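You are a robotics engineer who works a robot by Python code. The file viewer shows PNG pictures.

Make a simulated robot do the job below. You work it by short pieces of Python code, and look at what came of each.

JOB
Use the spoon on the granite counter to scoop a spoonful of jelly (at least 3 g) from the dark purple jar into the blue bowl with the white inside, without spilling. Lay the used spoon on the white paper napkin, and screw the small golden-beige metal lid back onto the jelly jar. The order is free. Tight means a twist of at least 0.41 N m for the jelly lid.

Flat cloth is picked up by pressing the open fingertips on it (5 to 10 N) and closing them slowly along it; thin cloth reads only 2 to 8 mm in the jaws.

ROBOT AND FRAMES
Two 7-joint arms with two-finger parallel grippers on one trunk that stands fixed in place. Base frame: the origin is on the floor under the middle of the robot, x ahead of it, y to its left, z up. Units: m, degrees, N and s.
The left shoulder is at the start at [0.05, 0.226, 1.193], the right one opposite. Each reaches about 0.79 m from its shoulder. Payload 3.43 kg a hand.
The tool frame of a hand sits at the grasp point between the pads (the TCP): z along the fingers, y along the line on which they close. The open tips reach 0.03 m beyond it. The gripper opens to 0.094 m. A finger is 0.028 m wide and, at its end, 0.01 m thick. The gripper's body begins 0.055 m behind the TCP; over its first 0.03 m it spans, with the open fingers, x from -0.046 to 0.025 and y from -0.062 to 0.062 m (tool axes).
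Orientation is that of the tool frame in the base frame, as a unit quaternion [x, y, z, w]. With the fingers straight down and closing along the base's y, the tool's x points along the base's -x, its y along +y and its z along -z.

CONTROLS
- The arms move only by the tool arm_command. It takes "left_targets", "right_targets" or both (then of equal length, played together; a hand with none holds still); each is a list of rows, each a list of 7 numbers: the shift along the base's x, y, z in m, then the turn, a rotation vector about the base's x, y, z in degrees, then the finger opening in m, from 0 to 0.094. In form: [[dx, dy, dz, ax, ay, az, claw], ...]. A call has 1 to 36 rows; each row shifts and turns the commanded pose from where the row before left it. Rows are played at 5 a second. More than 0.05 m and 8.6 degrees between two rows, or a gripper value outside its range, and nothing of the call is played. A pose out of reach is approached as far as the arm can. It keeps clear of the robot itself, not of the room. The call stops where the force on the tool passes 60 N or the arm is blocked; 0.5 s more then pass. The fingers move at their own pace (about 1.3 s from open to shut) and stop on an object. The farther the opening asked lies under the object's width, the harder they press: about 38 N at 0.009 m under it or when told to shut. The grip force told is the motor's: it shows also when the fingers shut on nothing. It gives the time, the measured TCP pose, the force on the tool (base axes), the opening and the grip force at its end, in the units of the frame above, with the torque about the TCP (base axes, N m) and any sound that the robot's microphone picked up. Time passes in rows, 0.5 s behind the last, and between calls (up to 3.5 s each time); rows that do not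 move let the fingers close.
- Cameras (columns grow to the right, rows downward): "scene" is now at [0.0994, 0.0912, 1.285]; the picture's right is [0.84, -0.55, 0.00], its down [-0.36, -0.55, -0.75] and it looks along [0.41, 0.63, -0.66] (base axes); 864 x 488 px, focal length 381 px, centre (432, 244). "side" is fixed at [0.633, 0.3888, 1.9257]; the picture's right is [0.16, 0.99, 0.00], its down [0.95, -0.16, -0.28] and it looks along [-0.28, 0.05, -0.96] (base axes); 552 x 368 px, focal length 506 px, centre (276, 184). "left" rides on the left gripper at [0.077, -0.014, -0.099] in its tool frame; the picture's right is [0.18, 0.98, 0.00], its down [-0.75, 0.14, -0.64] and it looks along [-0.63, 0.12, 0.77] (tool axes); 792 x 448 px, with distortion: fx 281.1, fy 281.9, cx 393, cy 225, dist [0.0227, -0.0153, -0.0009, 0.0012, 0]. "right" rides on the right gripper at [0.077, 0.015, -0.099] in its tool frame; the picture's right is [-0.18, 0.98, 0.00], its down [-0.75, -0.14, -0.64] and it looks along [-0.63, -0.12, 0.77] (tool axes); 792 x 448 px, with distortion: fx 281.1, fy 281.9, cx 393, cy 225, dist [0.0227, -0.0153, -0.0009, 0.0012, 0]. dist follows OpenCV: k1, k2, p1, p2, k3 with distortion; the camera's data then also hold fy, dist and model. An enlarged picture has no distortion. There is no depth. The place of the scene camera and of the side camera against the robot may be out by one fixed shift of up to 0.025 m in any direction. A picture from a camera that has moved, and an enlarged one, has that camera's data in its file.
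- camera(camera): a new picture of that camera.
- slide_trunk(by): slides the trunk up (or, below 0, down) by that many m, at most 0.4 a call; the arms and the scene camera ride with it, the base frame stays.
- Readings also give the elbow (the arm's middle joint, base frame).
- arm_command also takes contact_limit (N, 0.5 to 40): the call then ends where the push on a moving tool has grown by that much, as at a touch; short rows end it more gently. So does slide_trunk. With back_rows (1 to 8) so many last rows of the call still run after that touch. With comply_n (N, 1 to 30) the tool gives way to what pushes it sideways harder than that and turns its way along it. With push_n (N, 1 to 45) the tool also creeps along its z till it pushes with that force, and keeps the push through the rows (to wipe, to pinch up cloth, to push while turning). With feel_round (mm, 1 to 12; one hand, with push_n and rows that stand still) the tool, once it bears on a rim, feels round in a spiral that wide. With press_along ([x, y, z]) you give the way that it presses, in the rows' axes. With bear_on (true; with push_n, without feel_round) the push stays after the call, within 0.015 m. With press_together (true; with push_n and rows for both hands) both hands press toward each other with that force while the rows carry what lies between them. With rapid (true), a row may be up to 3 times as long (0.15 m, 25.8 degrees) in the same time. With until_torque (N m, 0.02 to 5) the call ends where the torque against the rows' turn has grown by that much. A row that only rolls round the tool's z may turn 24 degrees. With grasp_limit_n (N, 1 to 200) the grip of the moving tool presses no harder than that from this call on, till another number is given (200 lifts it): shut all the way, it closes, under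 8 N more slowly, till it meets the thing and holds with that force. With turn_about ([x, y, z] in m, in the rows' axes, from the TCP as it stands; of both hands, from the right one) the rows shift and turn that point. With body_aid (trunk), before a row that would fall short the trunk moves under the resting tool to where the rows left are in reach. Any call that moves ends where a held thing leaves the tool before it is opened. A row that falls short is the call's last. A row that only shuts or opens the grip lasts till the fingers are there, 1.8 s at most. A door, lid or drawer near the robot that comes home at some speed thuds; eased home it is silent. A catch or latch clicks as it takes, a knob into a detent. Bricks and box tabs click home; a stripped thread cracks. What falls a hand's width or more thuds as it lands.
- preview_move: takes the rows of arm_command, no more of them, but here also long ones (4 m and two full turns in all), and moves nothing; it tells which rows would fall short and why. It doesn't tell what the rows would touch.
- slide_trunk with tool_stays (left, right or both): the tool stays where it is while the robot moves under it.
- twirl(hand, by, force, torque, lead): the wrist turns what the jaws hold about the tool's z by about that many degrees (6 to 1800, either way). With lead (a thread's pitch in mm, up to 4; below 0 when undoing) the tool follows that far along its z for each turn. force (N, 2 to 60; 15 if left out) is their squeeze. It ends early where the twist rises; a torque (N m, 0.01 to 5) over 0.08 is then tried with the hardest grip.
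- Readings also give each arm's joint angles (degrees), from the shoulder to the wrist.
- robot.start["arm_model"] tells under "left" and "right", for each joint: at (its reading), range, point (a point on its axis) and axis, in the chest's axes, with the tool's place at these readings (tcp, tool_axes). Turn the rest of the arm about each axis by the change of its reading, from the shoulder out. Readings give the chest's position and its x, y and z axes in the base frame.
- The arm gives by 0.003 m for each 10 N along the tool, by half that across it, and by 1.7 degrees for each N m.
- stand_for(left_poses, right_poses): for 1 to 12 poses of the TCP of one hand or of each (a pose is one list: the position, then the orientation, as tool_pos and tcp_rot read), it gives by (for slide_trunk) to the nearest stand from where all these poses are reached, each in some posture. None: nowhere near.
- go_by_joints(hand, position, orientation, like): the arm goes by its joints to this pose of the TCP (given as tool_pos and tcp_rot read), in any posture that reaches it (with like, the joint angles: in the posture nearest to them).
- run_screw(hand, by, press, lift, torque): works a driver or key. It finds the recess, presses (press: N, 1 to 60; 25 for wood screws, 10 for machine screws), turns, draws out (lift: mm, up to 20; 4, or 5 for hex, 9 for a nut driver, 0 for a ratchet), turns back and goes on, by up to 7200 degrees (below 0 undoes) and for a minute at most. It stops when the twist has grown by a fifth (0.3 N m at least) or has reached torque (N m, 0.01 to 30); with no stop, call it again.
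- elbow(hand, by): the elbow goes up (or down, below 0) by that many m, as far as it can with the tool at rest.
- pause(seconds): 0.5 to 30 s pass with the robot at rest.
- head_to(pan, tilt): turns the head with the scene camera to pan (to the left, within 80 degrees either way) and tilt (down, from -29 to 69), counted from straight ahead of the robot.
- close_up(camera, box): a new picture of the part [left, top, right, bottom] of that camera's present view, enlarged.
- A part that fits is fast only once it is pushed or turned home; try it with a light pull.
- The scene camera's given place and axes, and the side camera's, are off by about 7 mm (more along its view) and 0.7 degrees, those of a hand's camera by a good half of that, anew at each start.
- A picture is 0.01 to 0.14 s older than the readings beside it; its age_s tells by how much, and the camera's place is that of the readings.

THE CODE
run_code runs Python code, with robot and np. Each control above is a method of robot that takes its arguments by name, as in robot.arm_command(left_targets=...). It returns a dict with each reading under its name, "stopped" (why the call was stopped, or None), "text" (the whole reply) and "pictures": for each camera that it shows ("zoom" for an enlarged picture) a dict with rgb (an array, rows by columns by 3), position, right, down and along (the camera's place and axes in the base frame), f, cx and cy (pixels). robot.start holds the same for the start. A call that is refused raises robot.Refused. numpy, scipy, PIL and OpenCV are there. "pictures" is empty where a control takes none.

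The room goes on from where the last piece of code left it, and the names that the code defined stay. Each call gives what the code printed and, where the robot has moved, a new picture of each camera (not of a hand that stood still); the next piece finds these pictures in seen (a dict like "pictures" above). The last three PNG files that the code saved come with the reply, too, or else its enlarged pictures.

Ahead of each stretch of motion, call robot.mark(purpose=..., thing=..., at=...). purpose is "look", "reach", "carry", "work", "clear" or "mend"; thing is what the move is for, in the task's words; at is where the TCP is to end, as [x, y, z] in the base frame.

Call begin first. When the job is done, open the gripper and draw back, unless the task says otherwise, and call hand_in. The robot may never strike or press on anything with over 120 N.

Request:
begin()

```text
The code runs in /workdir/runs/start0.
time_s: 0.0
left_tool_pos: [0.1914, 0.2893, 1.2364]
left_tcp_rot: [0.0, 1.0, 0.001, 0.0]
left_ft_force: [0.4, 0.0, -0.3]
left_ft_torque: [0.01, 0.01, -0.04]
left_finger_gap: 0.0942
left_finger_force: 0.0
left_joint angles: [24.4, 114.6, 26.8, 132.0, -35.4, 107.3, -128.4]
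left_elbow: [0.0101, 0.4987, 1.3216]
right_tool_pos: [0.3445, 0.0354, 1.2802]
right_tcp_rot: [0.0, 1.0, 0.001, 0.001]
right_ft_force: [-0.3, 0.4, -0.5]
right_ft_torque: [-0.01, 0.01, 0.01]
right_finger_gap: 0.094
right_finger_force: 0.2
right_joint angles: [122.4, 5.4, -75.6, 80.7, -58.9, 110.0, -94.9]
right_elbow: [0.3053, -0.2325, 1.3587]
trunk travel left (down, up): [-0.22, 0.046]
chest position: [-0.0005, 0.0006, 1.1923]
chest axes: [[1.0, 0.0, 0.0], [0.0, 1.0, 0.0], [0.0, 0.0, 1.0]]
head pan, tilt: [56.9, 41.5]
at 0 s; pictures: scene, right, left, side
```

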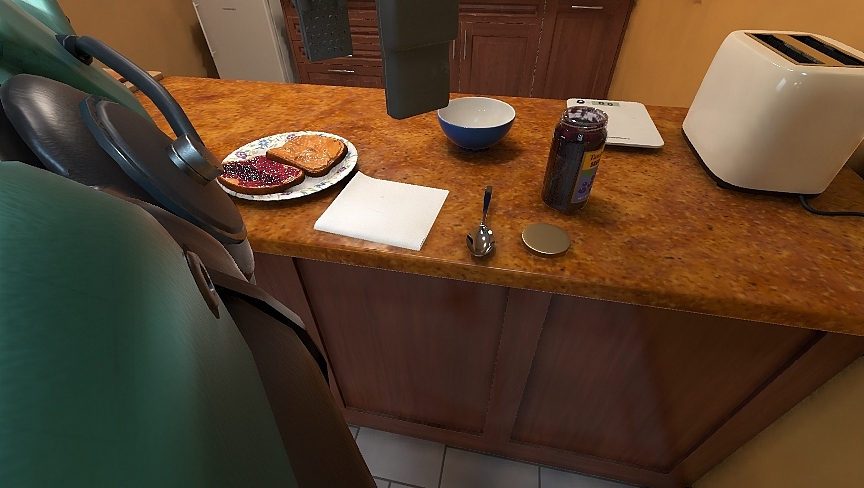

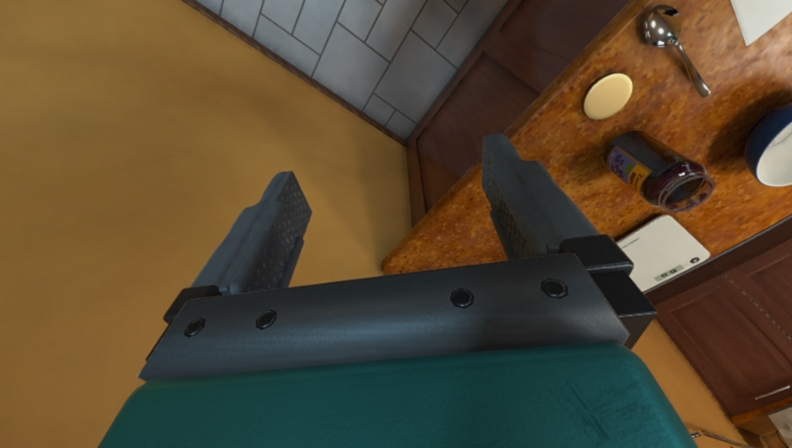

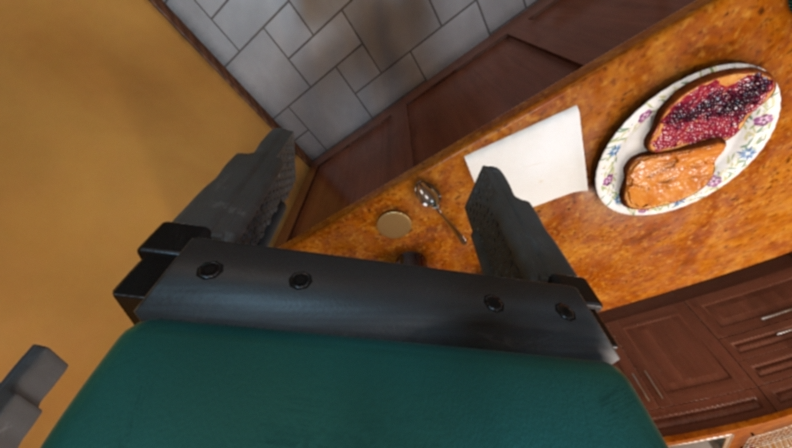

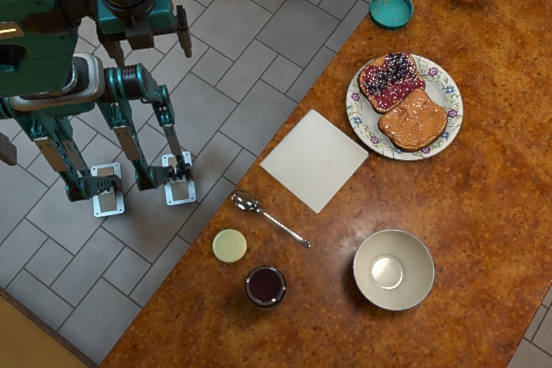

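```python
from PIL import Image
import cv2, json
S=robot.start
print(S.keys())
for k,v in S['pictures'].items():
    print(k,{a:(b if a!='rgb' else b.shape) for a,b in v.items()})
print(S['arm_model'])
def save(p,name,scale=1):
    im=Image.fromarray(np.asarray(p['rgb']).astype(np.uint8))
    if scale!=1: im=im.resize((int(im.width*scale),int(im.height*scale)),Image.LANCZOS)
    im.save(name)
z1=robot.close_up(camera='side',box=[200,170,340,320])
z2=robot.close_up(camera='scene',box=[440,90,640,270])
for z in (z1,z2):
    print({a:(b if a!='rgb' else b.shape) for a,b in z['pictures']['zoom'].items()})
```

```text
dict_keys(['stopped', 'text', 'time_s', 'left_tool_pos', 'left_tcp_rot', 'left_ft_force', 'left_ft_torque', 'left_finger_gap', 'left_finger_force', 'left_joint angles', 'left_elbow', 'right_tool_pos', 'right_tcp_rot', 'right_ft_force', 'right_ft_torque', 'right_finger_gap', 'right_finger_force', 'right_joint angles', 'right_elbow', 'trunk travel left (down, up)', 'chest position', 'chest axes', 'head pan, tilt', 'pictures', 'arm_model'])
scene {'position': array([0.0994, 0.0912, 1.285 ]), 'right': array([ 0.8375, -0.5464,  0.    ]), 'down': array([-0.3618, -0.5546, -0.7493]), 'along': array([ 0.4094,  0.6276, -0.6622]), 'f': 381.2, 'cx': 432.0, 'cy': 244.0, 'age_s': 0.039, 'rgb': (488, 864, 3)}
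right {'position': array([0.2657, 0.0488, 1.3799]), 'right': array([0.184 , 0.983 , 0.0019]), 'down': array([ 0.7537, -0.1423,  0.6416]), 'along': array([ 0.6309, -0.1167, -0.767 ]), 'f': 281.1, 'cx': 393.0, 'cy': 225.0, 'fy': 281.9, 'dist': array([ 0.0227, -0.0153, -0.0009,  0.0012,  0.    ]), 'model': 'radial', 'age_s': 0.038, 'rgb': (448, 792, 3)}
left {'position': array([0.1151, 0.2759, 1.3354]), 'right': array([-0.1831,  0.9831, -0.0021]), 'down': array([0.7536, 0.1418, 0.6419]), 'along': array([ 0.6314,  0.1159, -0.7668]), 'f': 281.1, 'cx': 393.0, 'cy': 225.0, 'fy': 281.9, 'dist': array([ 0.0227, -0.0153, -0.0009,  0.0012,  0.    ]), 'model': 'radial', 'age_s': 0.037, 'rgb': (448, 792, 3)}
side {'position': array([0.633 , 0.3888, 1.9257]), 'right': array([0.1622, 0.9868, 0.    ]), 'down': array([ 0.9462, -0.1555, -0.2837]), 'along': array([-0.2799,  0.046 , -0.9589]), 'f': 505.5, 'cx': 276.0, 'cy': 184.0, 'age_s': 0.109, 'rgb': (368, 552, 3)}
{'left': {'at': [24.38, 114.63, 26.8, 131.97, -35.4, 107.31, -128.45], 'range': [[-66.0, 170.0], [-23.0, 147.0], [-147.0, 147.0], [2.0, 144.0], [-164.0, 164.0], [-115.0, 115.0], [-172.0, 172.0]], 'point': [[0.05, 0.1612, 0.0], [0.05, 0.2256, 0.0], [0.0343, 0.3085, 0.0346], [0.0106, 0.498, 0.1301], [0.0725, 0.4387, 0.1737], [0.1912, 0.2893, 0.2332], [0.1912, 0.2892, 0.1782]], 'axis': [[0.0, -1.0, 0.0], [0.9108, 0.0, 0.4128], [0.172, -0.9091, -0.3795], [0.7456, 0.3719, -0.5529], [-0.5937, 0.7476, -0.2977], [0.7831, 0.6219, 0.0], [-0.0002, 0.0002, 1.0]], 'slides': [False, False, False, False, False, False, False], 'tcp': [0.1913, 0.2892, 0.0432], 'tool_axes': [[-1.0, -0.0001, -0.0002], [-0.0001, 1.0, -0.0002], [0.0002, -0.0002, -1.0]]}, 'right': {'at': [122.43, 5.42, -75.59, 80.7, -58.94, 109.95, -94.92], 'range': [[-66.0, 170.0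], [-23.0, 147.0], [-147.0, 147.0], [2.0, 144.0], [-164.0, 164.0], [-115.0, 115.0], [-172.0, 172.0]], 'point': [[0.05, -0.1612, 0.0], [0.05, -0.2256, 0.0], [0.1266, -0.2342, 0.0487], [0.3042, -0.235, 0.1674], [0.3285, -0.1519, 0.2092], [0.3446, 0.0352, 0.2776], [0.3446, 0.0353, 0.2226]], 'axis': [[0.0, -1.0, 0.0], [0.5362, 0.0, -0.8441], [0.8403, -0.0945, 0.5338], [-0.5392, -0.2478, 0.8049], [0.0804, 0.9362, 0.3421], [-0.9963, 0.0856, -0.0001], [0.0002, 0.0009, -1.0]], 'slides': [False, False, False, False, False, False, False], 'tcp': [0.3446, 0.0354, 0.0876], 'tool_axes': [[-1.0, -0.0002, -0.0002], [-0.0002, 1.0, 0.0009], [0.0002, 0.0009, -1.0]]}}
{'position': array([0.633 , 0.3888, 1.9257]), 'right': array([0.1622, 0.9868, 0.    ]), 'down': array([ 0.9462, -0.1555, -0.2837]), 'along': array([-0.2799,  0.046 , -0.9589]), 'f': 1240.2, 'cx': 290.7, 'cy': 34.3, 'age_s': 0.109, 'rgb': (368, 552, 3)}
{'position': array([0.0994, 0.0912, 1.285 ]), 'right': array([ 0.8375, -0.5464,  0.    ]), 'down': array([-0.3618, -0.5546, -0.7493]), 'along': array([ 0.4094,  0.6276, -0.6622]), 'f': 1033.5, 'cx': 139.2, 'cy': 417.5, 'age_s': 0.039, 'rgb': (488, 864, 3)}
at 0 s; pictures: 002_zoom.png, 003_zoom.png
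```

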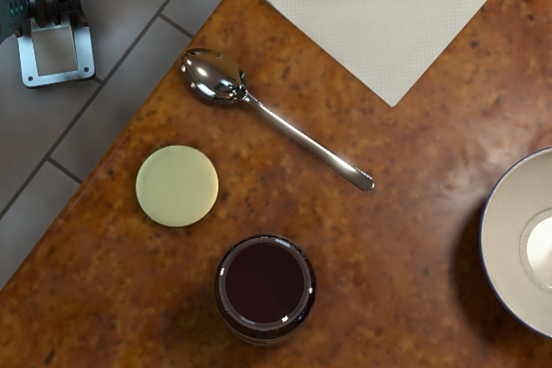

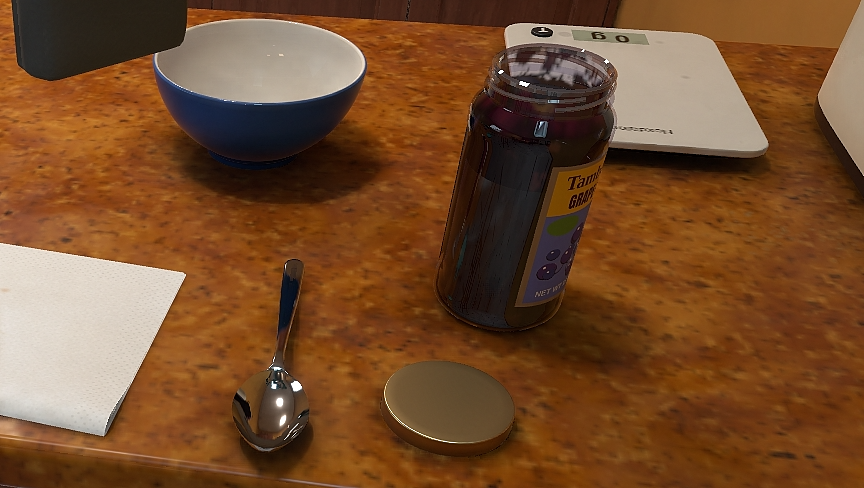

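```python
from scipy.spatial.transform import Rotation as Rot
np.set_printoptions(precision=4,suppress=True,linewidth=160)
def ray(p,u,v):
    f=p['f'];fy=p.get('fy',f)
    if 'dist' in p and p['dist'] is not None:
        K=np.array([[f,0,p['cx']],[0,fy,p['cy']],[0,0,1.]])
        x,y=cv2.undistortPoints(np.array([[[u,v]]],float),K,np.array(p['dist'],float))[0,0]
    else: x=(u-p['cx'])/f;y=(v-p['cy'])/fy
    d=np.array(p['right'])*x+np.array(p['down'])*y+np.array(p['along'])
    return np.array(p['position'],float),d/np.linalg.norm(d)
def onz(p,u,v,z):
    o,d=ray(p,u,v);return o+d*(z-o[2])/d[2]
def proj(p,P):
    P=np.atleast_2d(P)-np.array(p['position'])
    M=np.array([p['right'],p['down'],p['along']])
    c=P@M.T
    f=p['f'];fy=p.get('fy',f)
    K=np.array([[f,0,p['cx']],[0,fy,p['cy']],[0,0,1.]])
    d=np.array(p['dist'],float) if 'dist' in p and p['dist'] is not None else np.zeros(5)
    return cv2.projectPoints(c.astype(float),np.zeros(3),np.zeros(3),K,d)[0][:,0,:]
def tri(*obs):
    A=np.zeros((3,3));b=np.zeros(3);rs=[ray(*o) for o in obs]
    for o,d in rs:
        M=np.eye(3)-np.outer(d,d);A+=M;b+=M@o
    P=np.linalg.solve(A,b)
    return P,[round(float(np.linalg.norm(np.cross(P-o,d))),4) for o,d in rs]
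def zoom(cam,box):
    return robot.close_up(camera=cam,box=box)['pictures']['zoom']
Z1=z1['pictures']['zoom'];Z2=z2['pictures']['zoom']
Z3=zoom('right',[560,0,792,230])
Z4=zoom('left',[360,160,500,270])
Z5=zoom('scene',[525,98,625,220])
```

```text
at 0 s; pictures: 004_zoom.png, 005_zoom.png, 006_zoom.png
```

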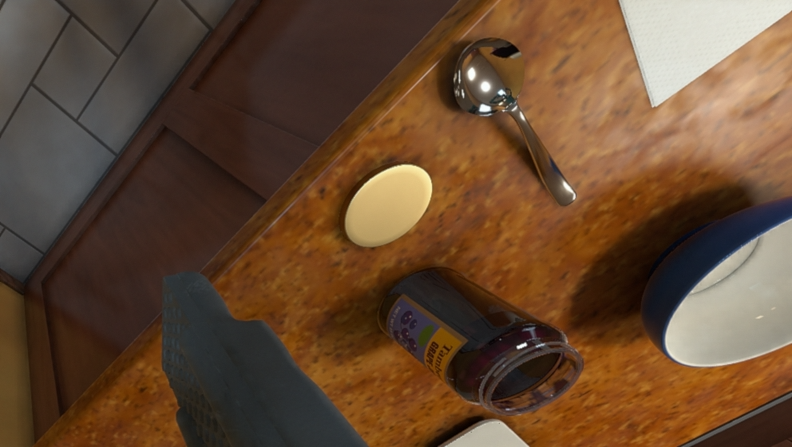

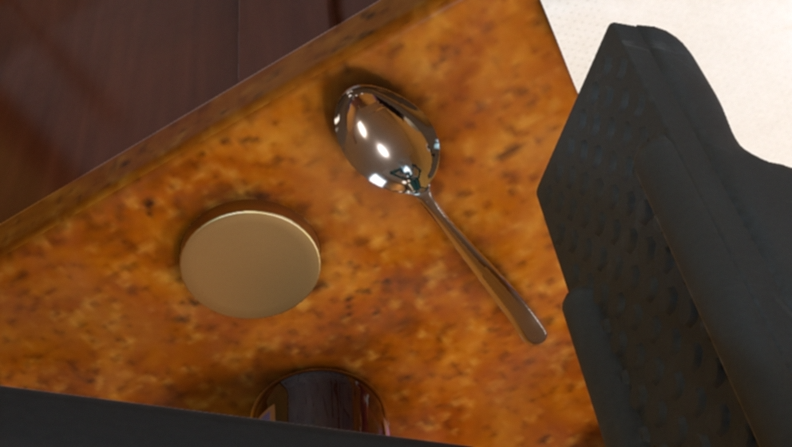

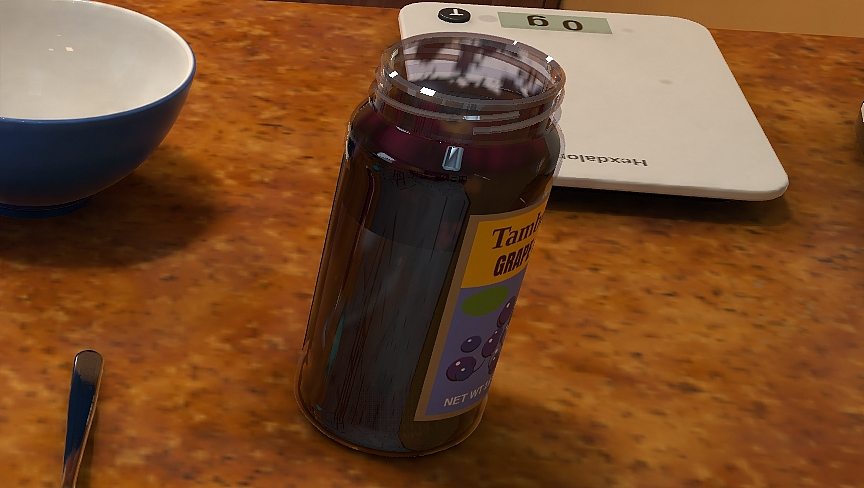

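```python
obs={'nap':[(Z1,394,106),(Z2,186,273),(Z3,652,107)],
'hend':[(Z1,374,187),(Z2,294,260),(Z3,570,204),(Z4,541,342)],
'lid':[(Z1,177,185),(Z2,449,402),(Z3,389,205),(Z4,250,264)],
'jar':[(Z1,265,282),(Z2,553,72),(Z3,532,378)],
'tip':[(Z1,185,52),(Z2,267,451),(Z3,474,41),(Z4,347,88)],
'neck':[(Z1,246,97),(Z2,277,368),(Z3,511,105),(Z4,423,192)]}
for k,o in obs.items():
    print(k,tri(*o))
    print('   noside',tri(*o[1:]))
    if len(o)==4: print('   hands',tri(*o[2:]))
Z6=zoom('scene',[450,175,530,265])
Z7=zoom('side',[220,180,320,256])
Z8=zoom('side',[235,255,300,315])
```

```text
nap (array([0.4128, 0.5135, 0.934 ]), [0.0059, 0.0045, 0.0029])
   noside (array([0.4083, 0.5111, 0.9382]), [0.0022, 0.0022])
hend (array([0.4751, 0.4875, 0.9329]), [0.0079, 0.0057, 0.0013, 0.0049])
   noside (array([0.471 , 0.487 , 0.9361]), [0.0037, 0.0023, 0.004])
   hands (array([0.4745, 0.4903, 0.929 ]), [0.0021, 0.0021])
lid (array([0.4477, 0.335 , 0.94  ]), [0.0113, 0.0053, 0.0038, 0.0064])
   noside (array([0.4432, 0.3367, 0.9431]), [0.0041, 0.0012, 0.0042])
   hands (array([0.4453, 0.339 , 0.9358]), [0.0014, 0.0014])
jar (array([0.5461, 0.391 , 1.0695]), [0.0101, 0.007, 0.0065])
   noside (array([0.5321, 0.3852, 1.0774]), [0.0034, 0.0034])
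tip (array([0.343 , 0.3542, 0.9486]), [0.0084, 0.0023, 0.0034, 0.0049])
   noside (array([0.3407, 0.3559, 0.9499]), [0.0029, 0.0003, 0.0028])
   hands (array([0.3404, 0.3577, 0.9467]), [0.0009, 0.0009])
neck (array([0.3875, 0.3983, 0.9469]), [0.0092, 0.0049, 0.002, 0.0049])
   noside (array([0.3848, 0.4   , 0.9485]), [0.0033, 0.002, 0.0028])
   hands (array([0.3865, 0.4024, 0.9419]), [0.0005, 0.0005])
at 0 s; pictures: 007_zoom.png, 008_zoom.png, 009_zoom.png
```

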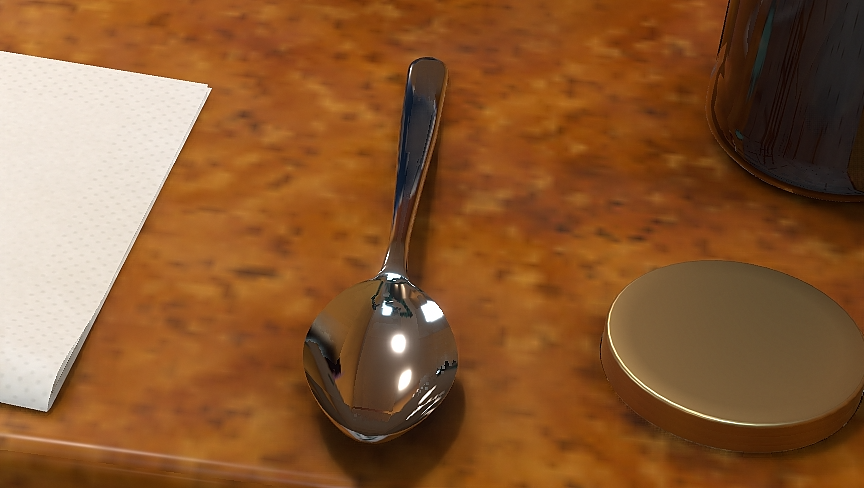

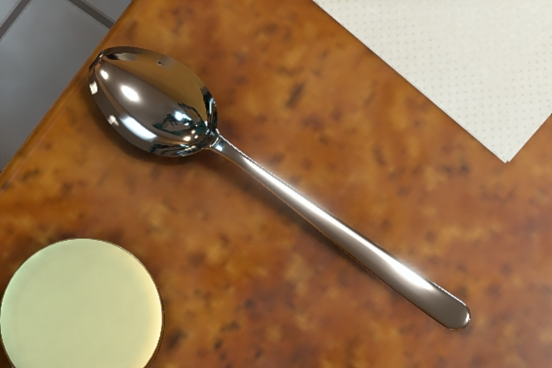

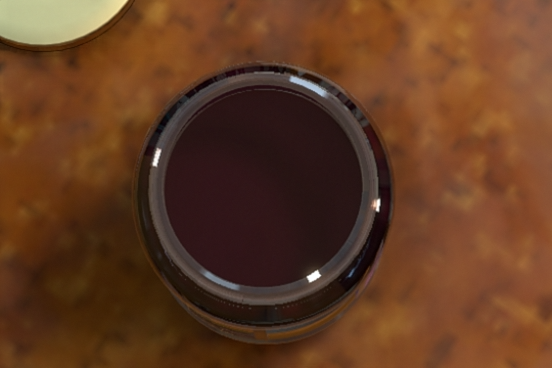

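```python
from scipy.optimize import least_squares
AM=S['arm_model']
def fk(hand,q,chest=np.array([-0.0005,0.0006,1.1923]),full=False):
    m=AM[hand];R=np.eye(3);t=np.zeros(3);pts=[]
    for i in range(7):
        a=np.array(m['axis'][i]);a=a/np.linalg.norm(a);p=np.array(m['point'][i])
        pts.append(R@p+t+chest)
        Ri=Rot.from_rotvec(a*np.radians(q[i]-m['at'][i])).as_matrix()
        t=R@(p-Ri@p)+t;R=R@Ri
    P=R@np.array(m['tcp'])+t+chest;Rt=R@np.array(m['tool_axes']).T
    return (P,Rt,pts) if full else (P,Rt)
def ik(hand,P,R,q0,cz=1.1923,w=0.0005,margin=2):
    rg=np.array(AM[hand]['range']);lo=rg[:,0]+margin;hi=rg[:,1]-margin
    q0=np.clip(np.array(q0,float),lo+.01,hi-.01);ch=np.array([-0.0005,0.0006,cz])
    def f(q):
        p,r=fk(hand,q,ch)
        return np.r_[(p-P)*100,Rot.from_matrix(r@R.T).as_rotvec()*20,(q-q0)*w]
    s=least_squares(f,q0,bounds=(lo,hi))
    return s.x,np.linalg.norm(s.fun[:3])/100,np.degrees(np.linalg.norm(s.fun[3:6])/20)
P0=S['pictures']
for n,(u,v,z) in {'bowl':(394,270,0.995),'bowlL':(353,270,0.995),'bowlbot':(387,272,0.94),'n1':(313,109,.93),'n2':(368,154,.93),'n3':(318,213,.93),'n4':(260,164,.93),'e1':(365,15,.93),'e2':(100,365,.93),'plate':(405,107,.94)}.items():
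    print(n,onz(P0['side'],u,v,z))
for n,(u,v,z) in {'toaster':(722,190,.93),'toaster2':(682,135,.93),'scale':(662,148,.94),'scale2':(600,143,.94)}.items():
    print(n,onz(P0['scene'],u,v,z))
# can the right hand reach the jar from the side?
def Rtool(z,y):
    z=np.array(z,float);z/=np.linalg.norm(z);y=np.array(y,float);y-=z*(y@z);y/=np.linalg.norm(y)
    return np.c_[np.cross(y,z),y,z]
for d in (0,0.02,0.04,0.06,0.08,0.1,.12):
    az=np.radians(66);zz=np.array([np.cos(az),np.sin(az),0])
    R=Rtool(zz,[np.sin(az),-np.cos(az),0]);P=np.array([0.54,0.39,1.02])-d*zz
    print(d,ik('right',P,R,[90,-20,-90,45,0,0,0],cz=1.02,margin=.5), robot.stand_for(right_poses=[list(P)+list(Rot.from_matrix(R).as_quat())])['text'])
Za=zoom('scene',[280,0,480,130])
Zb=zoom('left',[160,110,620,320])
Zc=zoom('side',[0,0,220,180])
```

```text
bowl [0.5581 0.6197 0.995 ]
bowlL [0.5459 0.5458 0.995 ]
bowlbot [0.5552 0.6191 0.94  ]
n1 [0.1894 0.5423 0.93  ]
n2 [0.309 0.637 0.93 ]
n3 [0.4164 0.5104 0.93  ]
n4 [0.2942 0.4108 0.93  ]
e1 [-0.0212  0.7019  0.93  ]
e2 [0.6353 0.0571 0.93  ]
plate [0.2211 0.7349 0.94  ]
toaster [0.8003 0.2767 0.93  ]
toaster2 [0.9411 0.4303 0.93  ]
scale [0.8323 0.41   0.94  ]
scale2 [0.75   0.4883 0.94  ]
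0 (array([ 90.0047, -22.5   , -90.0028,  46.884 ,  -0.0345,  -3.4626, -89.9622]), np.float64(0.04257293867751824), np.float64(0.08438684482034445)) by: None
0.02 (array([ 90.0113, -22.5   , -90.0144,  46.8334,  -0.1184,  -3.3811, -89.864 ]), np.float64(0.022574636052613575), np.float64(0.05351630391249579)) by: None
0.04 (array([ 90.1372, -22.5   , -90.2421,  46.7667,  -1.9889,  -3.2702, -87.7164]), np.float64(0.002578181228079969), np.float64(0.008079803602482094)) by: -0.2
0.06 (array([  99.2842,  -18.8507, -104.5439,   55.1941,  -41.0996,  -10.6095,  -31.0443]), np.float64(1.786083775802828e-07), np.float64(0.00017970243731820206)) by: -0.1
0.08 (array([ 102.878 ,  -14.9335, -108.0604,   63.3697,  -36.8873,  -15.0437,  -31.0323]), np.float64(2.60748889601731e-07), np.float64(0.0001060647403957899)) by: -0.1
0.1 (array([ 105.3622,  -11.2687, -109.8718,   70.5259,  -34.0911,  -18.4254,  -31.9256]), np.float64(3.693440173793812e-07), np.float64(9.888084630231955e-05)) by: -0.1
0.12 (array([ 107.2357,   -7.7482, -110.9656,   76.9755,  -32.2123,  -21.1825,  -32.9905]), np.float64(4.4185841711816326e-07), np.float64(0.00010911316651539868)) by: -0.1
at 0 s; pictures: scene, side, 017_zoom.png, 018_zoom.png, 019_zoom.png
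```

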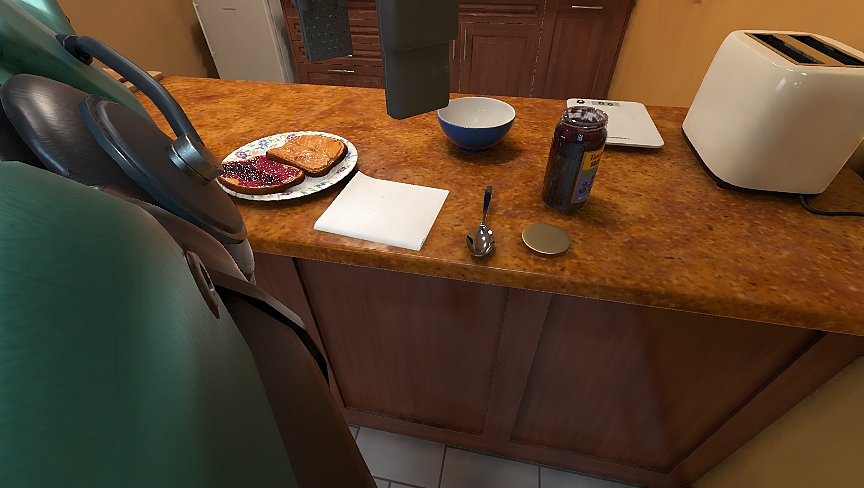

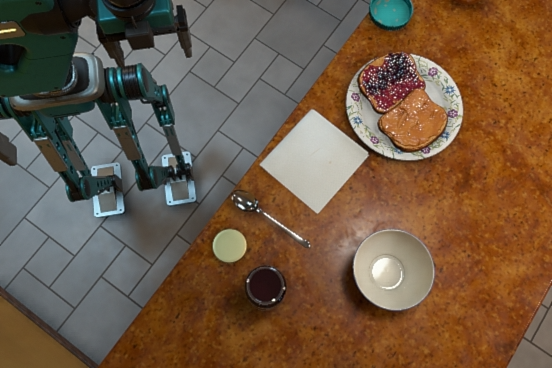

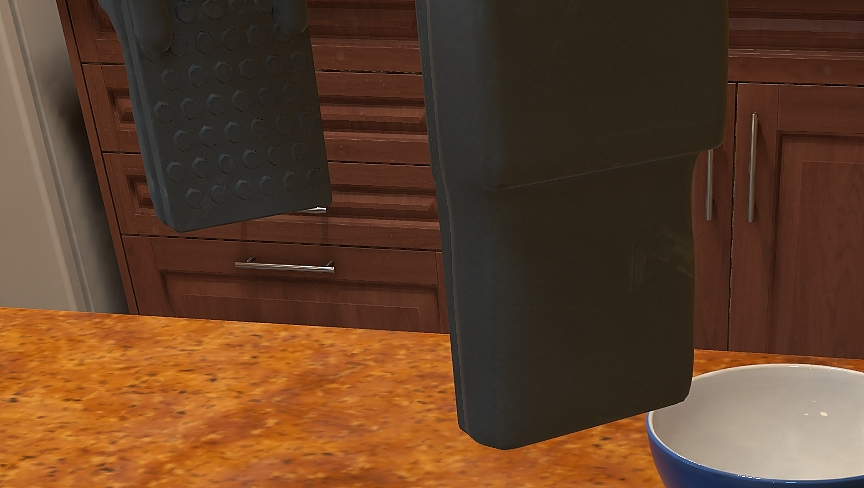

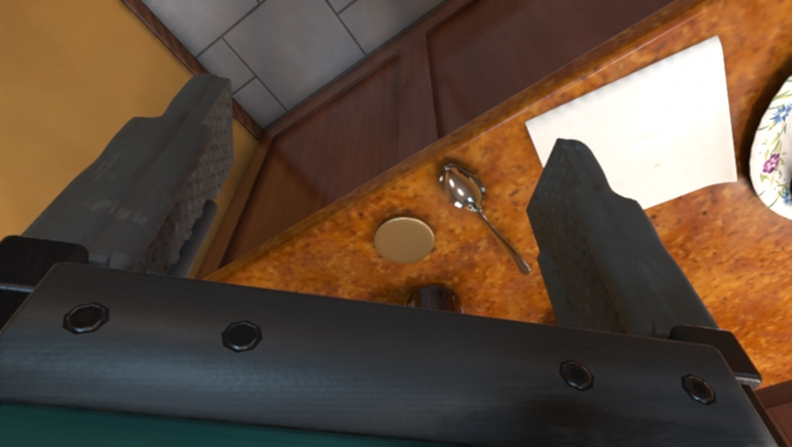

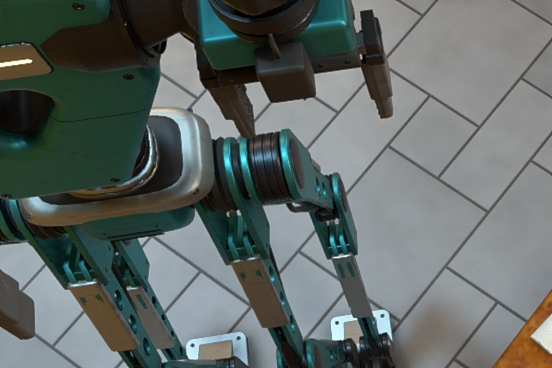

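```python
from scipy.spatial.transform import Slerp
Zv=np.array([0,0,1.])
def uvec(az): return np.array([np.cos(np.radians(az)),np.sin(np.radians(az)),0])
def RV(ax,deg): 
    ax=np.array(ax,float);return Rot.from_rotvec(ax/np.linalg.norm(ax)*np.radians(deg)).as_matrix()
def Rgrasp(az,al):
    u=uvec(az);a=np.radians(al)
    z=-np.cos(a)*Zv-np.sin(a)*u; x=-np.cos(a)*u+np.sin(a)*Zv
    return np.c_[x,np.cross(z,x),z]
last=S
def pose(h,r=None):
    r=r or last
    return np.array(r[h+'_tool_pos'],float),Rot.from_quat(r[h+'_tcp_rot']).as_matrix()
CMD={h:pose(h) for h in('left','right')}
GAP={'left':0.094,'right':0.094}
def rows_from(h,poses,gaps,start=None):
    P,R=start or CMD[h];rows=[]
    if np.isscalar(gaps): gaps=[gaps]*len(poses)
    for (p,r),g in zip(poses,gaps):
        rows.append([float(x) for x in np.r_[p-P,np.degrees(Rot.from_matrix(r@R.T).as_rotvec()),g]]);P,R=p,r
    return rows
def line(a,b,dl=0.035,da=7,n=None):
    ang=np.degrees(Rot.from_matrix(b[1]@a[1].T).magnitude())
    n=n or max(1,int(np.ceil(max(np.linalg.norm(b[0]-a[0])/dl,ang/da))))
    sl=Slerp([0,1],Rot.from_matrix([a[1],b[1]]))
    return [(a[0]+(b[0]-a[0])*t,sl(t).as_matrix()) for t in np.arange(1,n+1)/n]
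def report(r,hs=('left',)):
    print('t',r['time_s'],'stopped',r['stopped'],'chest',r['chest position'])
    for h in hs:
        P,R=pose(h,r)
        print(h,P,'err mm',(P-CMD[h][0])*1000,'deg',np.degrees(Rot.from_matrix(R@CMD[h][1].T).as_rotvec()),'\n F',r[h+'_ft_force'],'T',r[h+'_ft_torque'],'gap',r[h+'_finger_gap'],r[h+'_finger_force'],'q',r[h+'_joint angles'],'elb',r[h+'_elbow'])
    for k in r:
        if k not in S: print(k,':',r[k])
def play(h,poses,gaps,**kw):
    global last
    rows=rows_from(h,poses,gaps)
    last=robot.arm_command(**{h+'_targets':rows},**kw)
    CMD[h]=poses[-1];GAP[h]=rows[-1][6]
    report(last,(h,))
    return last
AL=25
Rg=Rgrasp(44.7,AL);Pg=np.array([0.445,0.461,0.962])
q=S['left_joint angles']
for P,R in line(CMD['left'],(Pg,Rg),n=4):
    q,e,ea=ik('left',P,R,q);print(P,q,e,ea)
pre=(Pg+np.array([-0.02,-0.02,0.10]),Rg)
ps=line(CMD['left'],pre)+line(pre,(Pg,Rg))
print(robot.preview_move(left_targets=rows_from('left',ps,0.05))['text'])
```

```text
[0.2548 0.3322 1.1678] [  14.7381  107.7615   13.4561  127.3834  -52.3658  103.219  -127.4885] 1.5858207767809834e-07 1.6486421505268464e-05
[0.3182 0.3751 1.0992] [  -6.4152  110.0547   11.4617  113.5989  -59.0069   92.7182 -131.9586] 3.358393739267286e-07 6.739529677893448e-05
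[0.3816 0.4181 1.0306] [ -35.4153  118.5133   17.8496   91.7634  -51.8031   82.6863 -139.5397] 4.6714402179177746e-07 0.00011520013148312484
[0.445 0.461 0.962] [ -64.      134.3315   15.4492   58.4346  -26.5237   81.713  -154.0094] 2.2205549306215047e-06 0.0006129906071970061
every row is in reach
at 0 s; pictures: scene, side
```

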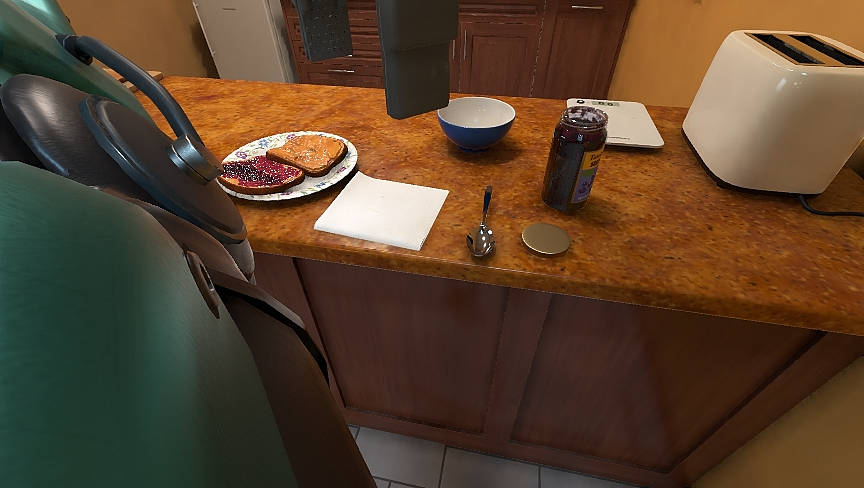

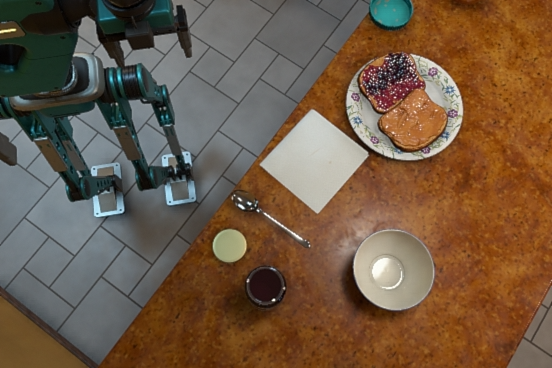

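```python
VIEWS=[]  # (camera, pose id, picture)
def tiles(cam,pid,boxes):
    out=[]
    for b in boxes:
        p=zoom(cam,b);p['cam']=cam;p['pid']=pid;VIEWS.append(p);out.append(p)
    return out
tiles('scene','s0',[[300,90,560,240],[480,120,740,270],[400,180,660,320],[620,170,864,330],[160,70,420,220]])
tiles('side','d0',[[180,180,360,300],[280,150,460,270],[130,250,310,368],[290,250,470,368],[372,100,552,220]])
tiles('left','l0',[[320,140,540,265],[520,150,792,310],[560,0,792,150]])
tiles('right','r0',[[540,0,792,142],[540,100,792,242],[370,140,580,280]])
POSES={'l0':pose('left'),'r0':pose('right')};GAPS={'l0':0.0942,'r0':0.094}
robot.mark(purpose='reach',thing='spoon',at=[0.445,0.461,0.962])
mid=(np.array([0.365,0.395,1.115]),Rgrasp(35,19))
ps=line(CMD['left'],mid,dl=0.03)
r=play('left',ps,np.linspace(0.09,0.05,len(ps)))
```

```text
t 2.2 stopped None chest [-0.0009, 0.0006, 1.1923]
left [0.3656 0.3955 1.1129] err mm [ 0.6  0.5 -2.1] deg [-0.2838 -0.0266 -0.0357] 
 F [-0.2, 0.0, 0.2] T [-0.02, -0.01, 0.0] gap 0.05 0.0 q [-22.6, 120.8, 17.7, 95.4, -47.8, 92.9, -132.1] elb [0.1295, 0.4826, 1.3346]
left joints allow a turn about the tool's z of : [40.0, -320.0]
at 2 s; pictures: scene, left, side, 036_zoom.png, 037_zoom.png, 038_zoom.png
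```

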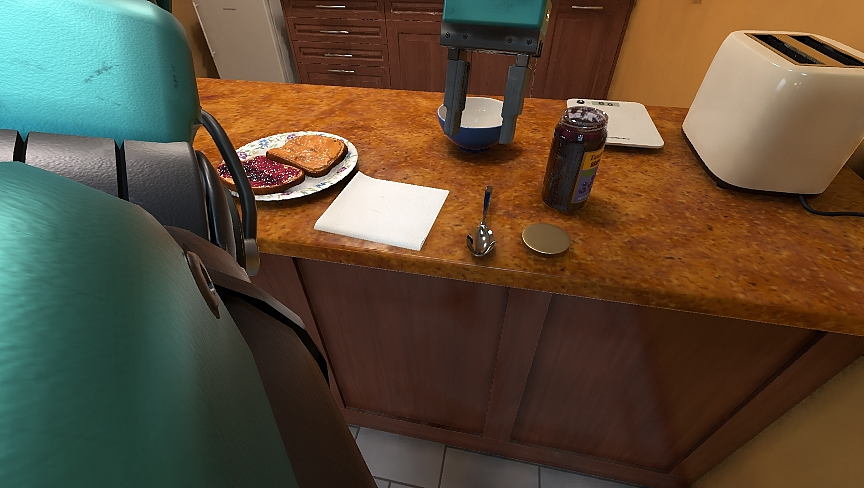

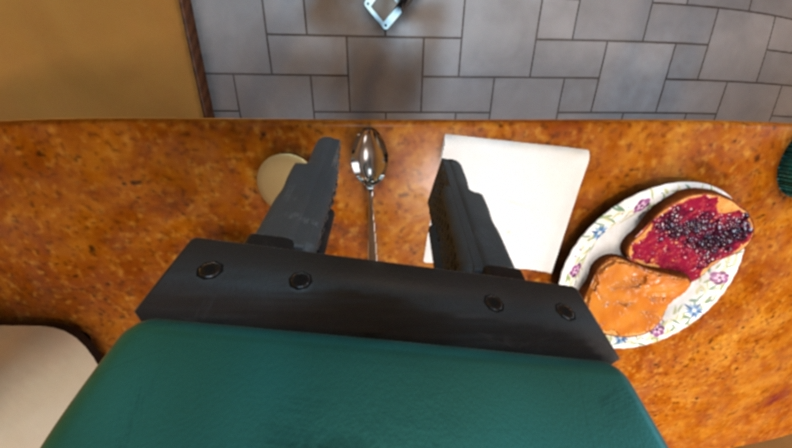

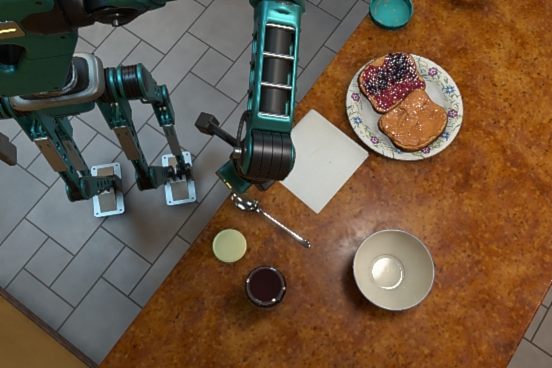

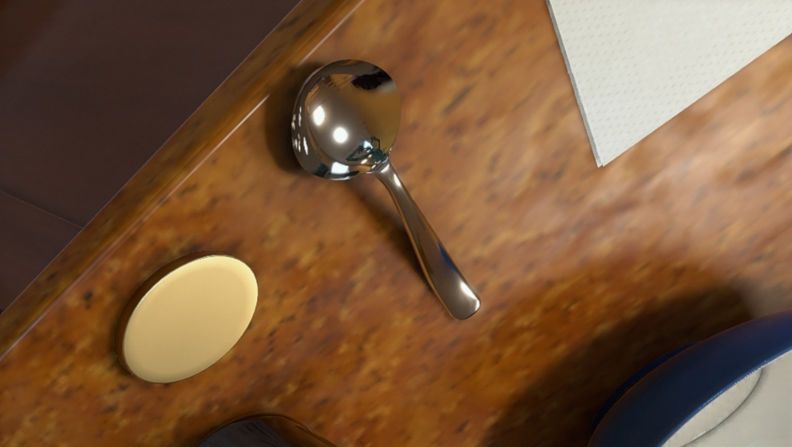

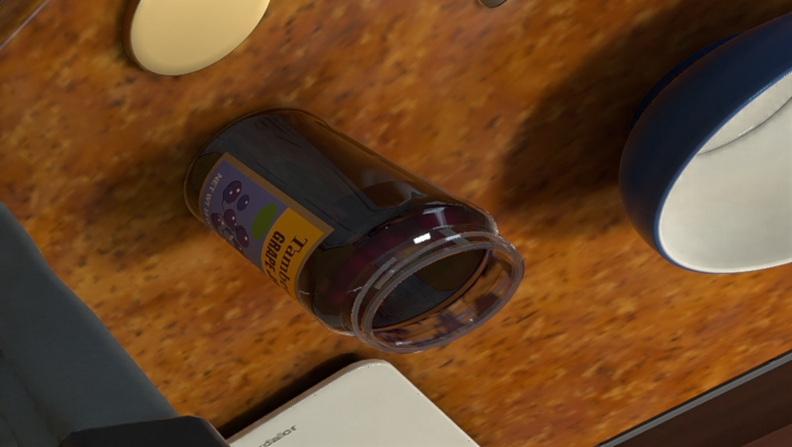

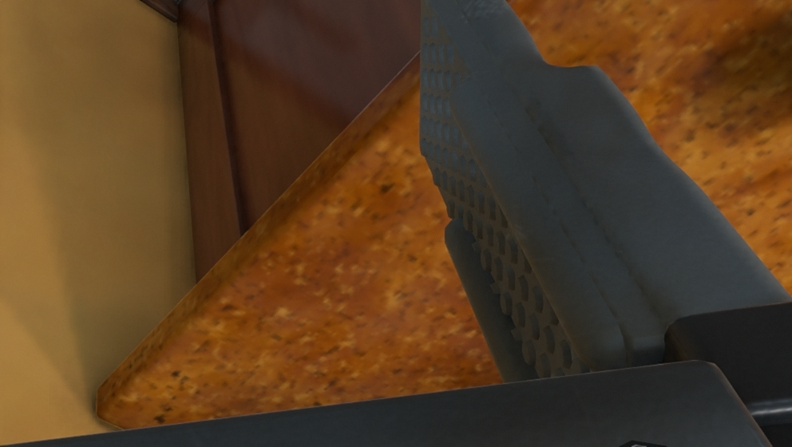

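```python
POSES['l1']=pose('left');GAPS['l1']=0.05
T1=tiles('left','l1',[[0,110,270,300],[240,110,520,270],[560,100,792,240]])
Zs1=zoom('scene',[420,20,560,150]);Zs1['cam']='scene'
CAL={c:np.zeros(6) for c in('scene','side','left','right')}
def cal(p,cam=None,C=None):
    C=C or CAL;c=C[cam or p['cam']]
    M=np.array([p['right'],p['down'],p['along']]).T
    U,_,Vt=np.linalg.svd(M);M=U@Vt
    M2=M@Rot.from_rotvec(c[3:]).as_matrix()
    o=dict(p);o['position']=np.array(p['position'])+M@c[:3];o['right'],o['down'],o['along']=M2.T
    return o
RES=0.001;X0,Y0,NX,NY=0.0,-0.1,950,1100
gx,gy=np.meshgrid(X0+np.arange(NX)*RES,Y0+np.arange(NY)*RES)
def pp(p,P):
    c=(P-p['position'])@np.array([p['right'],p['down'],p['along']]).T
    return np.stack([c[...,0]/c[...,2]*p['f']+p['cx'],c[...,1]/c[...,2]*p['f']+p['cy']],-1)
def warp(p,z):
    uv=pp(cal(p),np.stack([gx,gy,np.full_like(gx,z)],-1)).astype(np.float32)
    im=cv2.GaussianBlur(np.asarray(p['rgb']).astype(np.uint8),(0,0),0.8)
    w=cv2.remap(im,uv[...,0],uv[...,1],cv2.INTER_LINEAR)
    hsv=cv2.cvtColor(cv2.GaussianBlur(w,(0,0),1.5),cv2.COLOR_RGB2HSV)
    m=(hsv[...,0]>5)&(hsv[...,0]<22)&(hsv[...,1]>110)&(hsv[...,2]>60)&(gx+gy>0.71)&(np.hypot(gx-.22,gy-.735)>.14)&(np.hypot(gx-.447,gy-.338)>.05)
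    g=cv2.cvtColor(w,cv2.COLOR_RGB2GRAY).astype(np.float32)
    g=cv2.GaussianBlur(g,(0,0),1.0)-cv2.GaussianBlur(g,(0,0),5)
    return g,m,uv
def matches(z,sr=28,hw=16):
    W=[warp(p,z) for p in VIEWS];out=[]
    E=[cv2.erode(w[1].astype(np.uint8),np.ones((2*hw+5,2*hw+5),np.uint8)) for w in W]
    for i in range(len(W)):
        for j in range(i+1,len(W)):
            if VIEWS[i]['pid']==VIEWS[j]['pid']: continue
            mm=(E[i]&E[j])[::20,::20]
            for a,b in zip(*np.nonzero(mm)):
                y,x=a*20,b*20;k=hw+sr
                if y<k or x<k or y>=NY-k or x>=NX-k: continue
                c=cv2.matchTemplate(W[j][0][y-k:y+k+1,x-k:x+k+1],W[i][0][y-hw:y+hw+1,x-hw:x+hw+1],cv2.TM_CCOEFF_NORMED)
                _,mx,_,(px,py)=cv2.minMaxLoc(c)
                if mx<0.62 or min(px,py)<1 or max(px,py)>2*sr-1: continue
                dx=px-sr+.5*(c[py,px-1]-c[py,px+1])/(c[py,px-1]-2*mx+c[py,px+1]);dy=py-sr+.5*(c[py-1,px]-c[py+1,px])/(c[py-1,px]-2*mx+c[py+1,px])
                out.append((i,j,W[i][2][y,x].astype(float),pp(cal(VIEWS[j]),np.array([X0+(x+dx)*RES,Y0+(y+dy)*RES,z])),dx,dy))
    return out
MT=matches(0.928)
from collections import defaultdict
d=defaultdict(list)
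for m in MT:d[(VIEWS[m[0]]['pid'],VIEWS[m[1]]['pid'])].append(m[4:])
for k,v in d.items():print(k,len(v),np.median(v,0),np.std(v,0))
```

```text
('s0', 'd0') 410 [  0.5116 -13.941 ] [2.6932 5.1232]
('s0', 'l0') 220 [ -3.8413 -16.9689] [4.6543 4.1251]
('s0', 'r0') 169 [-12.6564  -8.0953] [4.9196 3.2075]
('s0', 'l1') 133 [-13.1069  -1.1105] [5.4683 1.9757]
('d0', 'l0') 134 [-4.7377 -5.7489] [3.542  7.6406]
('d0', 'r0') 39 [-7.8818 10.7491] [1.6546 2.5462]
('d0', 'l1') 49 [-5.9056 19.431 ] [3.1549 2.578 ]
('l0', 'r0') 13 [3.7347 2.7613] [0.5275 1.306 ]
('l0', 'l1') 8 [9.033  4.6492] [1.0616 1.3076]
('r0', 'l1') 21 [1.9218 5.0212] [1.3009 0.7825]
at 2 s; pictures: 042_zoom.png, 043_zoom.png, 044_zoom.png
```

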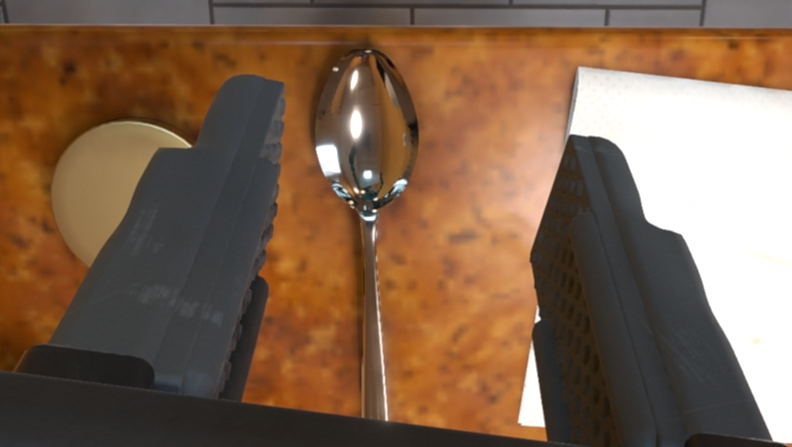

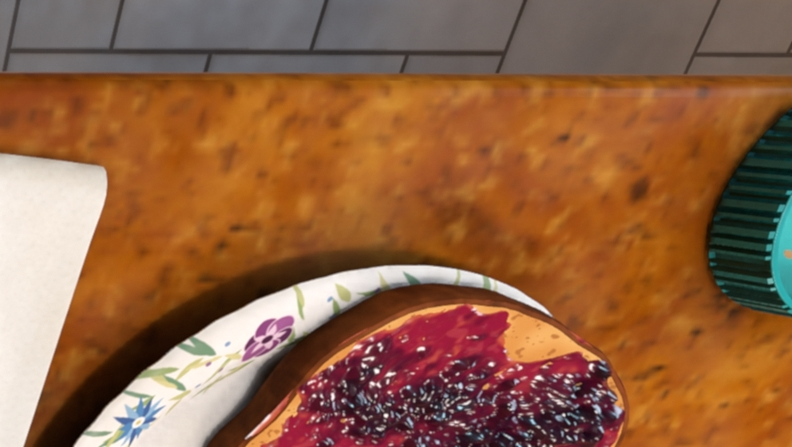

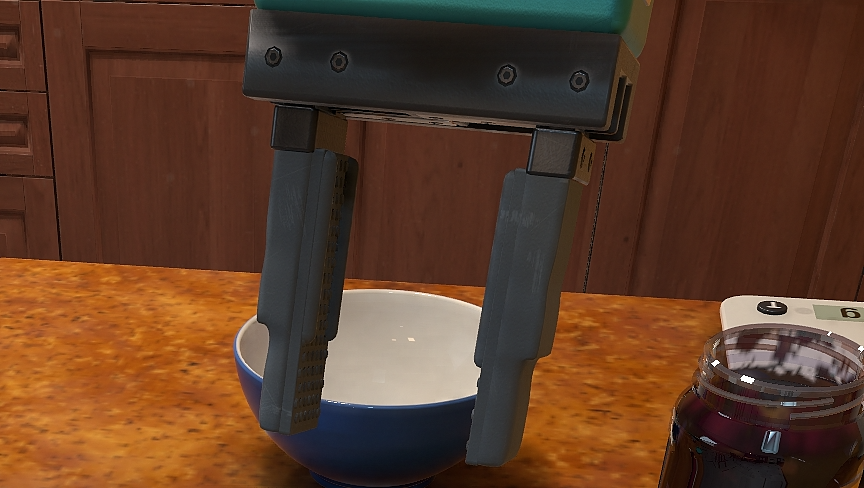

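```python
for p,c in((Z1,'side'),(Z2,'scene'),(Z3,'right'),(Z4,'left'),(Z5,'scene'),(Z6,'scene'),(Z7,'side'),(Z8,'side'),(Za,'scene'),(Zb,'left'),(Zc,'side')):p['cam']=c
PR=dict(P0['right']);PR['cam']='right'
LM=[] # picture, pose id, name, uv
for n,uv in zip(['s-1','s-2','s+2','s+1'],[(86,317),(242,336),(576,375),(698,389)]):LM.append((Zb,'l0',n,uv))
for n,uv in zip(['s+1','s+2','s-2','s-1'],[(273,56),(339,61),(507,75),(579,80)]):LM.append((Zs1,'l1',n,uv))
for n,uv in zip(['s-1','s-2','s+2','s+1'],[(195,327),(266,319),(462,298),(555,288)]):LM.append((PR,'r0',n,uv))
LM+=[(T1[1],'l1','f-+',(283,82)),(T1[1],'l1','f++',(570,136)),(T1[1],'l1','f+-',(531,256)),(Zs1,'l1','f++',(289,433)),(Zs1,'l1','f-+',(466,464)),(Zs1,'l1','f+-',(318,427)),(Za,'l0','f++',(174,232)),(Za,'l0','f+-',(331,205)),(Zb,'l0','f-+',(230,78)),(Zb,'l0','f++',(557,139)),(Zb,'l0','f+-',(527,209))]
CN=['scene','side','left','right']
def lmpos(n,pid,g):
    s=1 if n[1]=='+' else -1
    if n[0]=='s': t=np.array([g[0],s*(g[2] if n[2]=='1' else g[3]),g[1]])
    else: t=np.array([g[4]*(1 if n[2]=='+' else -1),s*(GAPS[pid]/2+g[6]),g[5]])
    P,R=POSES[pid];return P+R@t
def bz(p,uv,z):
    d=np.c_[(uv[:,0]-p['cx'])/p['f'],(uv[:,1]-p['cy'])/p['f'],np.ones(len(uv))]@np.array([p['right'],p['down'],p['along']])
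    return p['position']+d*((z-p['position'][2])/d[:,2])[:,None]
def BA(MT,x0=None,zc=None):
    G=defaultdict(list)
    for m in MT:G[m[:2]].append(np.r_[m[2],m[3]])
    G={k:np.array(v) for k,v in G.items()}
    def f(x,parts=False):
        C={c:x[6*i:6*i+6] for i,c in enumerate(CN)};z=x[24];g=x[25:]
        V=[cal(p,C=C) for p in VIEWS]
        r1=np.concatenate([((bz(V[i],a[:,:2],z)-bz(V[j],a[:,2:],z))[:,:2]).ravel() for (i,j),a in G.items()])/0.001
        r2=[]
        for p,pid,n,uv in LM:
            o,d=ray(cal(p,C=C),*uv);r2.append(np.cross(lmpos(n,pid,g)-o,d)/(0.0003 if n[0]=='s' else 0.0006))
        r2=np.concatenate(r2)
        r3=np.r_[x[:24]/np.r_[[.015]*3,[.012]*3,[.015]*3,[.012]*3,[.004]*3,[.007]*3,[.004]*3,[.007]*3],(g[4]-.013)/.001,(g[5]-.0295)/.001,g[6]/.001]
        if zc: r3=np.r_[r3,[(z-zc)/0.0005]*4]
        return (r1,r2) if parts else np.r_[r1,r2,r3]
    if x0 is None:x0=np.r_[np.zeros(24),0.93,0.02,-0.065,0.045,0.025,0.013,0.03,0]
    s=least_squares(f,x0,loss='soft_l1',x_scale=0.001)
    s=least_squares(f,s.x,loss='cauchy',f_scale=1.5,x_scale=0.001)
    r1,r2=f(s.x,True)
    for i,c in enumerate(CN):CAL[c]=s.x[6*i:6*i+6];print(c,CAL[c][:3]*1000,np.degrees(CAL[c][3:]))
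    print('z',s.x[24],s.x[25:],'med',np.median(abs(r1)),np.percentile(abs(r1),90),'lm',np.sqrt(np.mean(r2**2)),len(r1))
    return s.x
XB=BA(MT)
MT=matches(XB[24],sr=5);XB=BA(MT,XB)
for k,o in obs.items(): print(k,tri(*[(cal(p),u,v) for p,u,v in o]))
```

```text
scene [2.8892 6.2137 7.5598] [ 0.0248 -0.2076  0.8076]
side [11.3951  1.5808 10.7499] [-0.2565  0.6318  0.2183]
left [ 1.8986  3.8729 -1.3402] [-0.02    0.3626 -0.0616]
right [3.9437 2.0284 2.3276] [-0.1929 -0.3952  0.1025]
z 0.9142164711997225 [ 0.0254 -0.0651  0.039   0.0214  0.0137  0.03    0.0012] med 0.09454912567802287 0.2611970772424366 lm 0.6802995899095676 2392
scene [2.5954 6.7568 8.1398] [ 0.0262 -0.181   0.8313]
side [11.1239  1.5914 12.3746] [-0.2447  0.6225  0.262 ]
left [ 1.9915  3.1352 -0.7655] [-0.0283  0.3326 -0.0311]
right [3.9168 1.326  2.8692] [-0.171  -0.4067  0.1266]
z 0.9139354080636336 [ 0.0257 -0.0643  0.0389  0.0213  0.0138  0.0308  0.0012] med 0.0488508466963411 0.14920338955857768 lm 0.765460351858933 2868
nap (array([0.4231, 0.5315, 0.9137]), [0.0009, 0.0007, 0.0008])
hend (array([0.4871, 0.5026, 0.9161]), [0.0009, 0.0004, 0.0013, 0.0002])
lid (array([0.4584, 0.3464, 0.9223]), [0.0005, 0.0012, 0.0016, 0.0002])
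jar (array([0.5574, 0.403 , 1.0545]), [0.0006, 0.0013, 0.0017])
tip (array([0.3521, 0.3676, 0.9288]), [0.0017, 0.003, 0.0029, 0.0012])
neck (array([0.3977, 0.4124, 0.9283]), [0.0003, 0.0004, 0.001, 0.0005])
at 2 s; pictures: none, as the robot has not moved
```

```python
ZC=0.914
AZ=45.2;Rg=Rgrasp(AZ,AL)
Pg=np.array([0.4516,0.4663,0.948])
robot.mark(purpose='reach',thing='spoon',at=Pg.tolist())
pre=(Pg+np.array([-0.004,-0.004,0.035]),Rg)
ps=line(CMD['left'],pre,dl=0.025)
r=play('left',ps,np.linspace(0.046,0.034,len(ps)))
POSES['l2']=pose('left');GAPS['l2']=r['left_finger_gap']
T2=tiles('left','l2',[[0,30,330,260],[230,20,620,280]])
Zs2=zoom('scene',[420,130,580,270]);Zs2['cam']='scene'
```

```text
t 4.3 stopped None chest [-0.0003, 0.0007, 1.1923]
left [0.4462 0.4604 0.9803] err mm [-1.4 -1.9 -2.7] deg [0.1293 0.0845 0.0694] 
 F [0.3, -0.2, 0.3] T [0.0, 0.01, -0.03] gap 0.0335 0.1 q [-63.9, 129.5, 26.0, 59.0, -36.3, 86.1, -148.3] elb [0.2415, 0.4535, 1.2632]
left joints allow a turn about the tool's z of : [20.0, -330.0]
at 4 s; pictures: scene, left, side, 046_zoom.png, 047_zoom.png, 048_zoom.png
```

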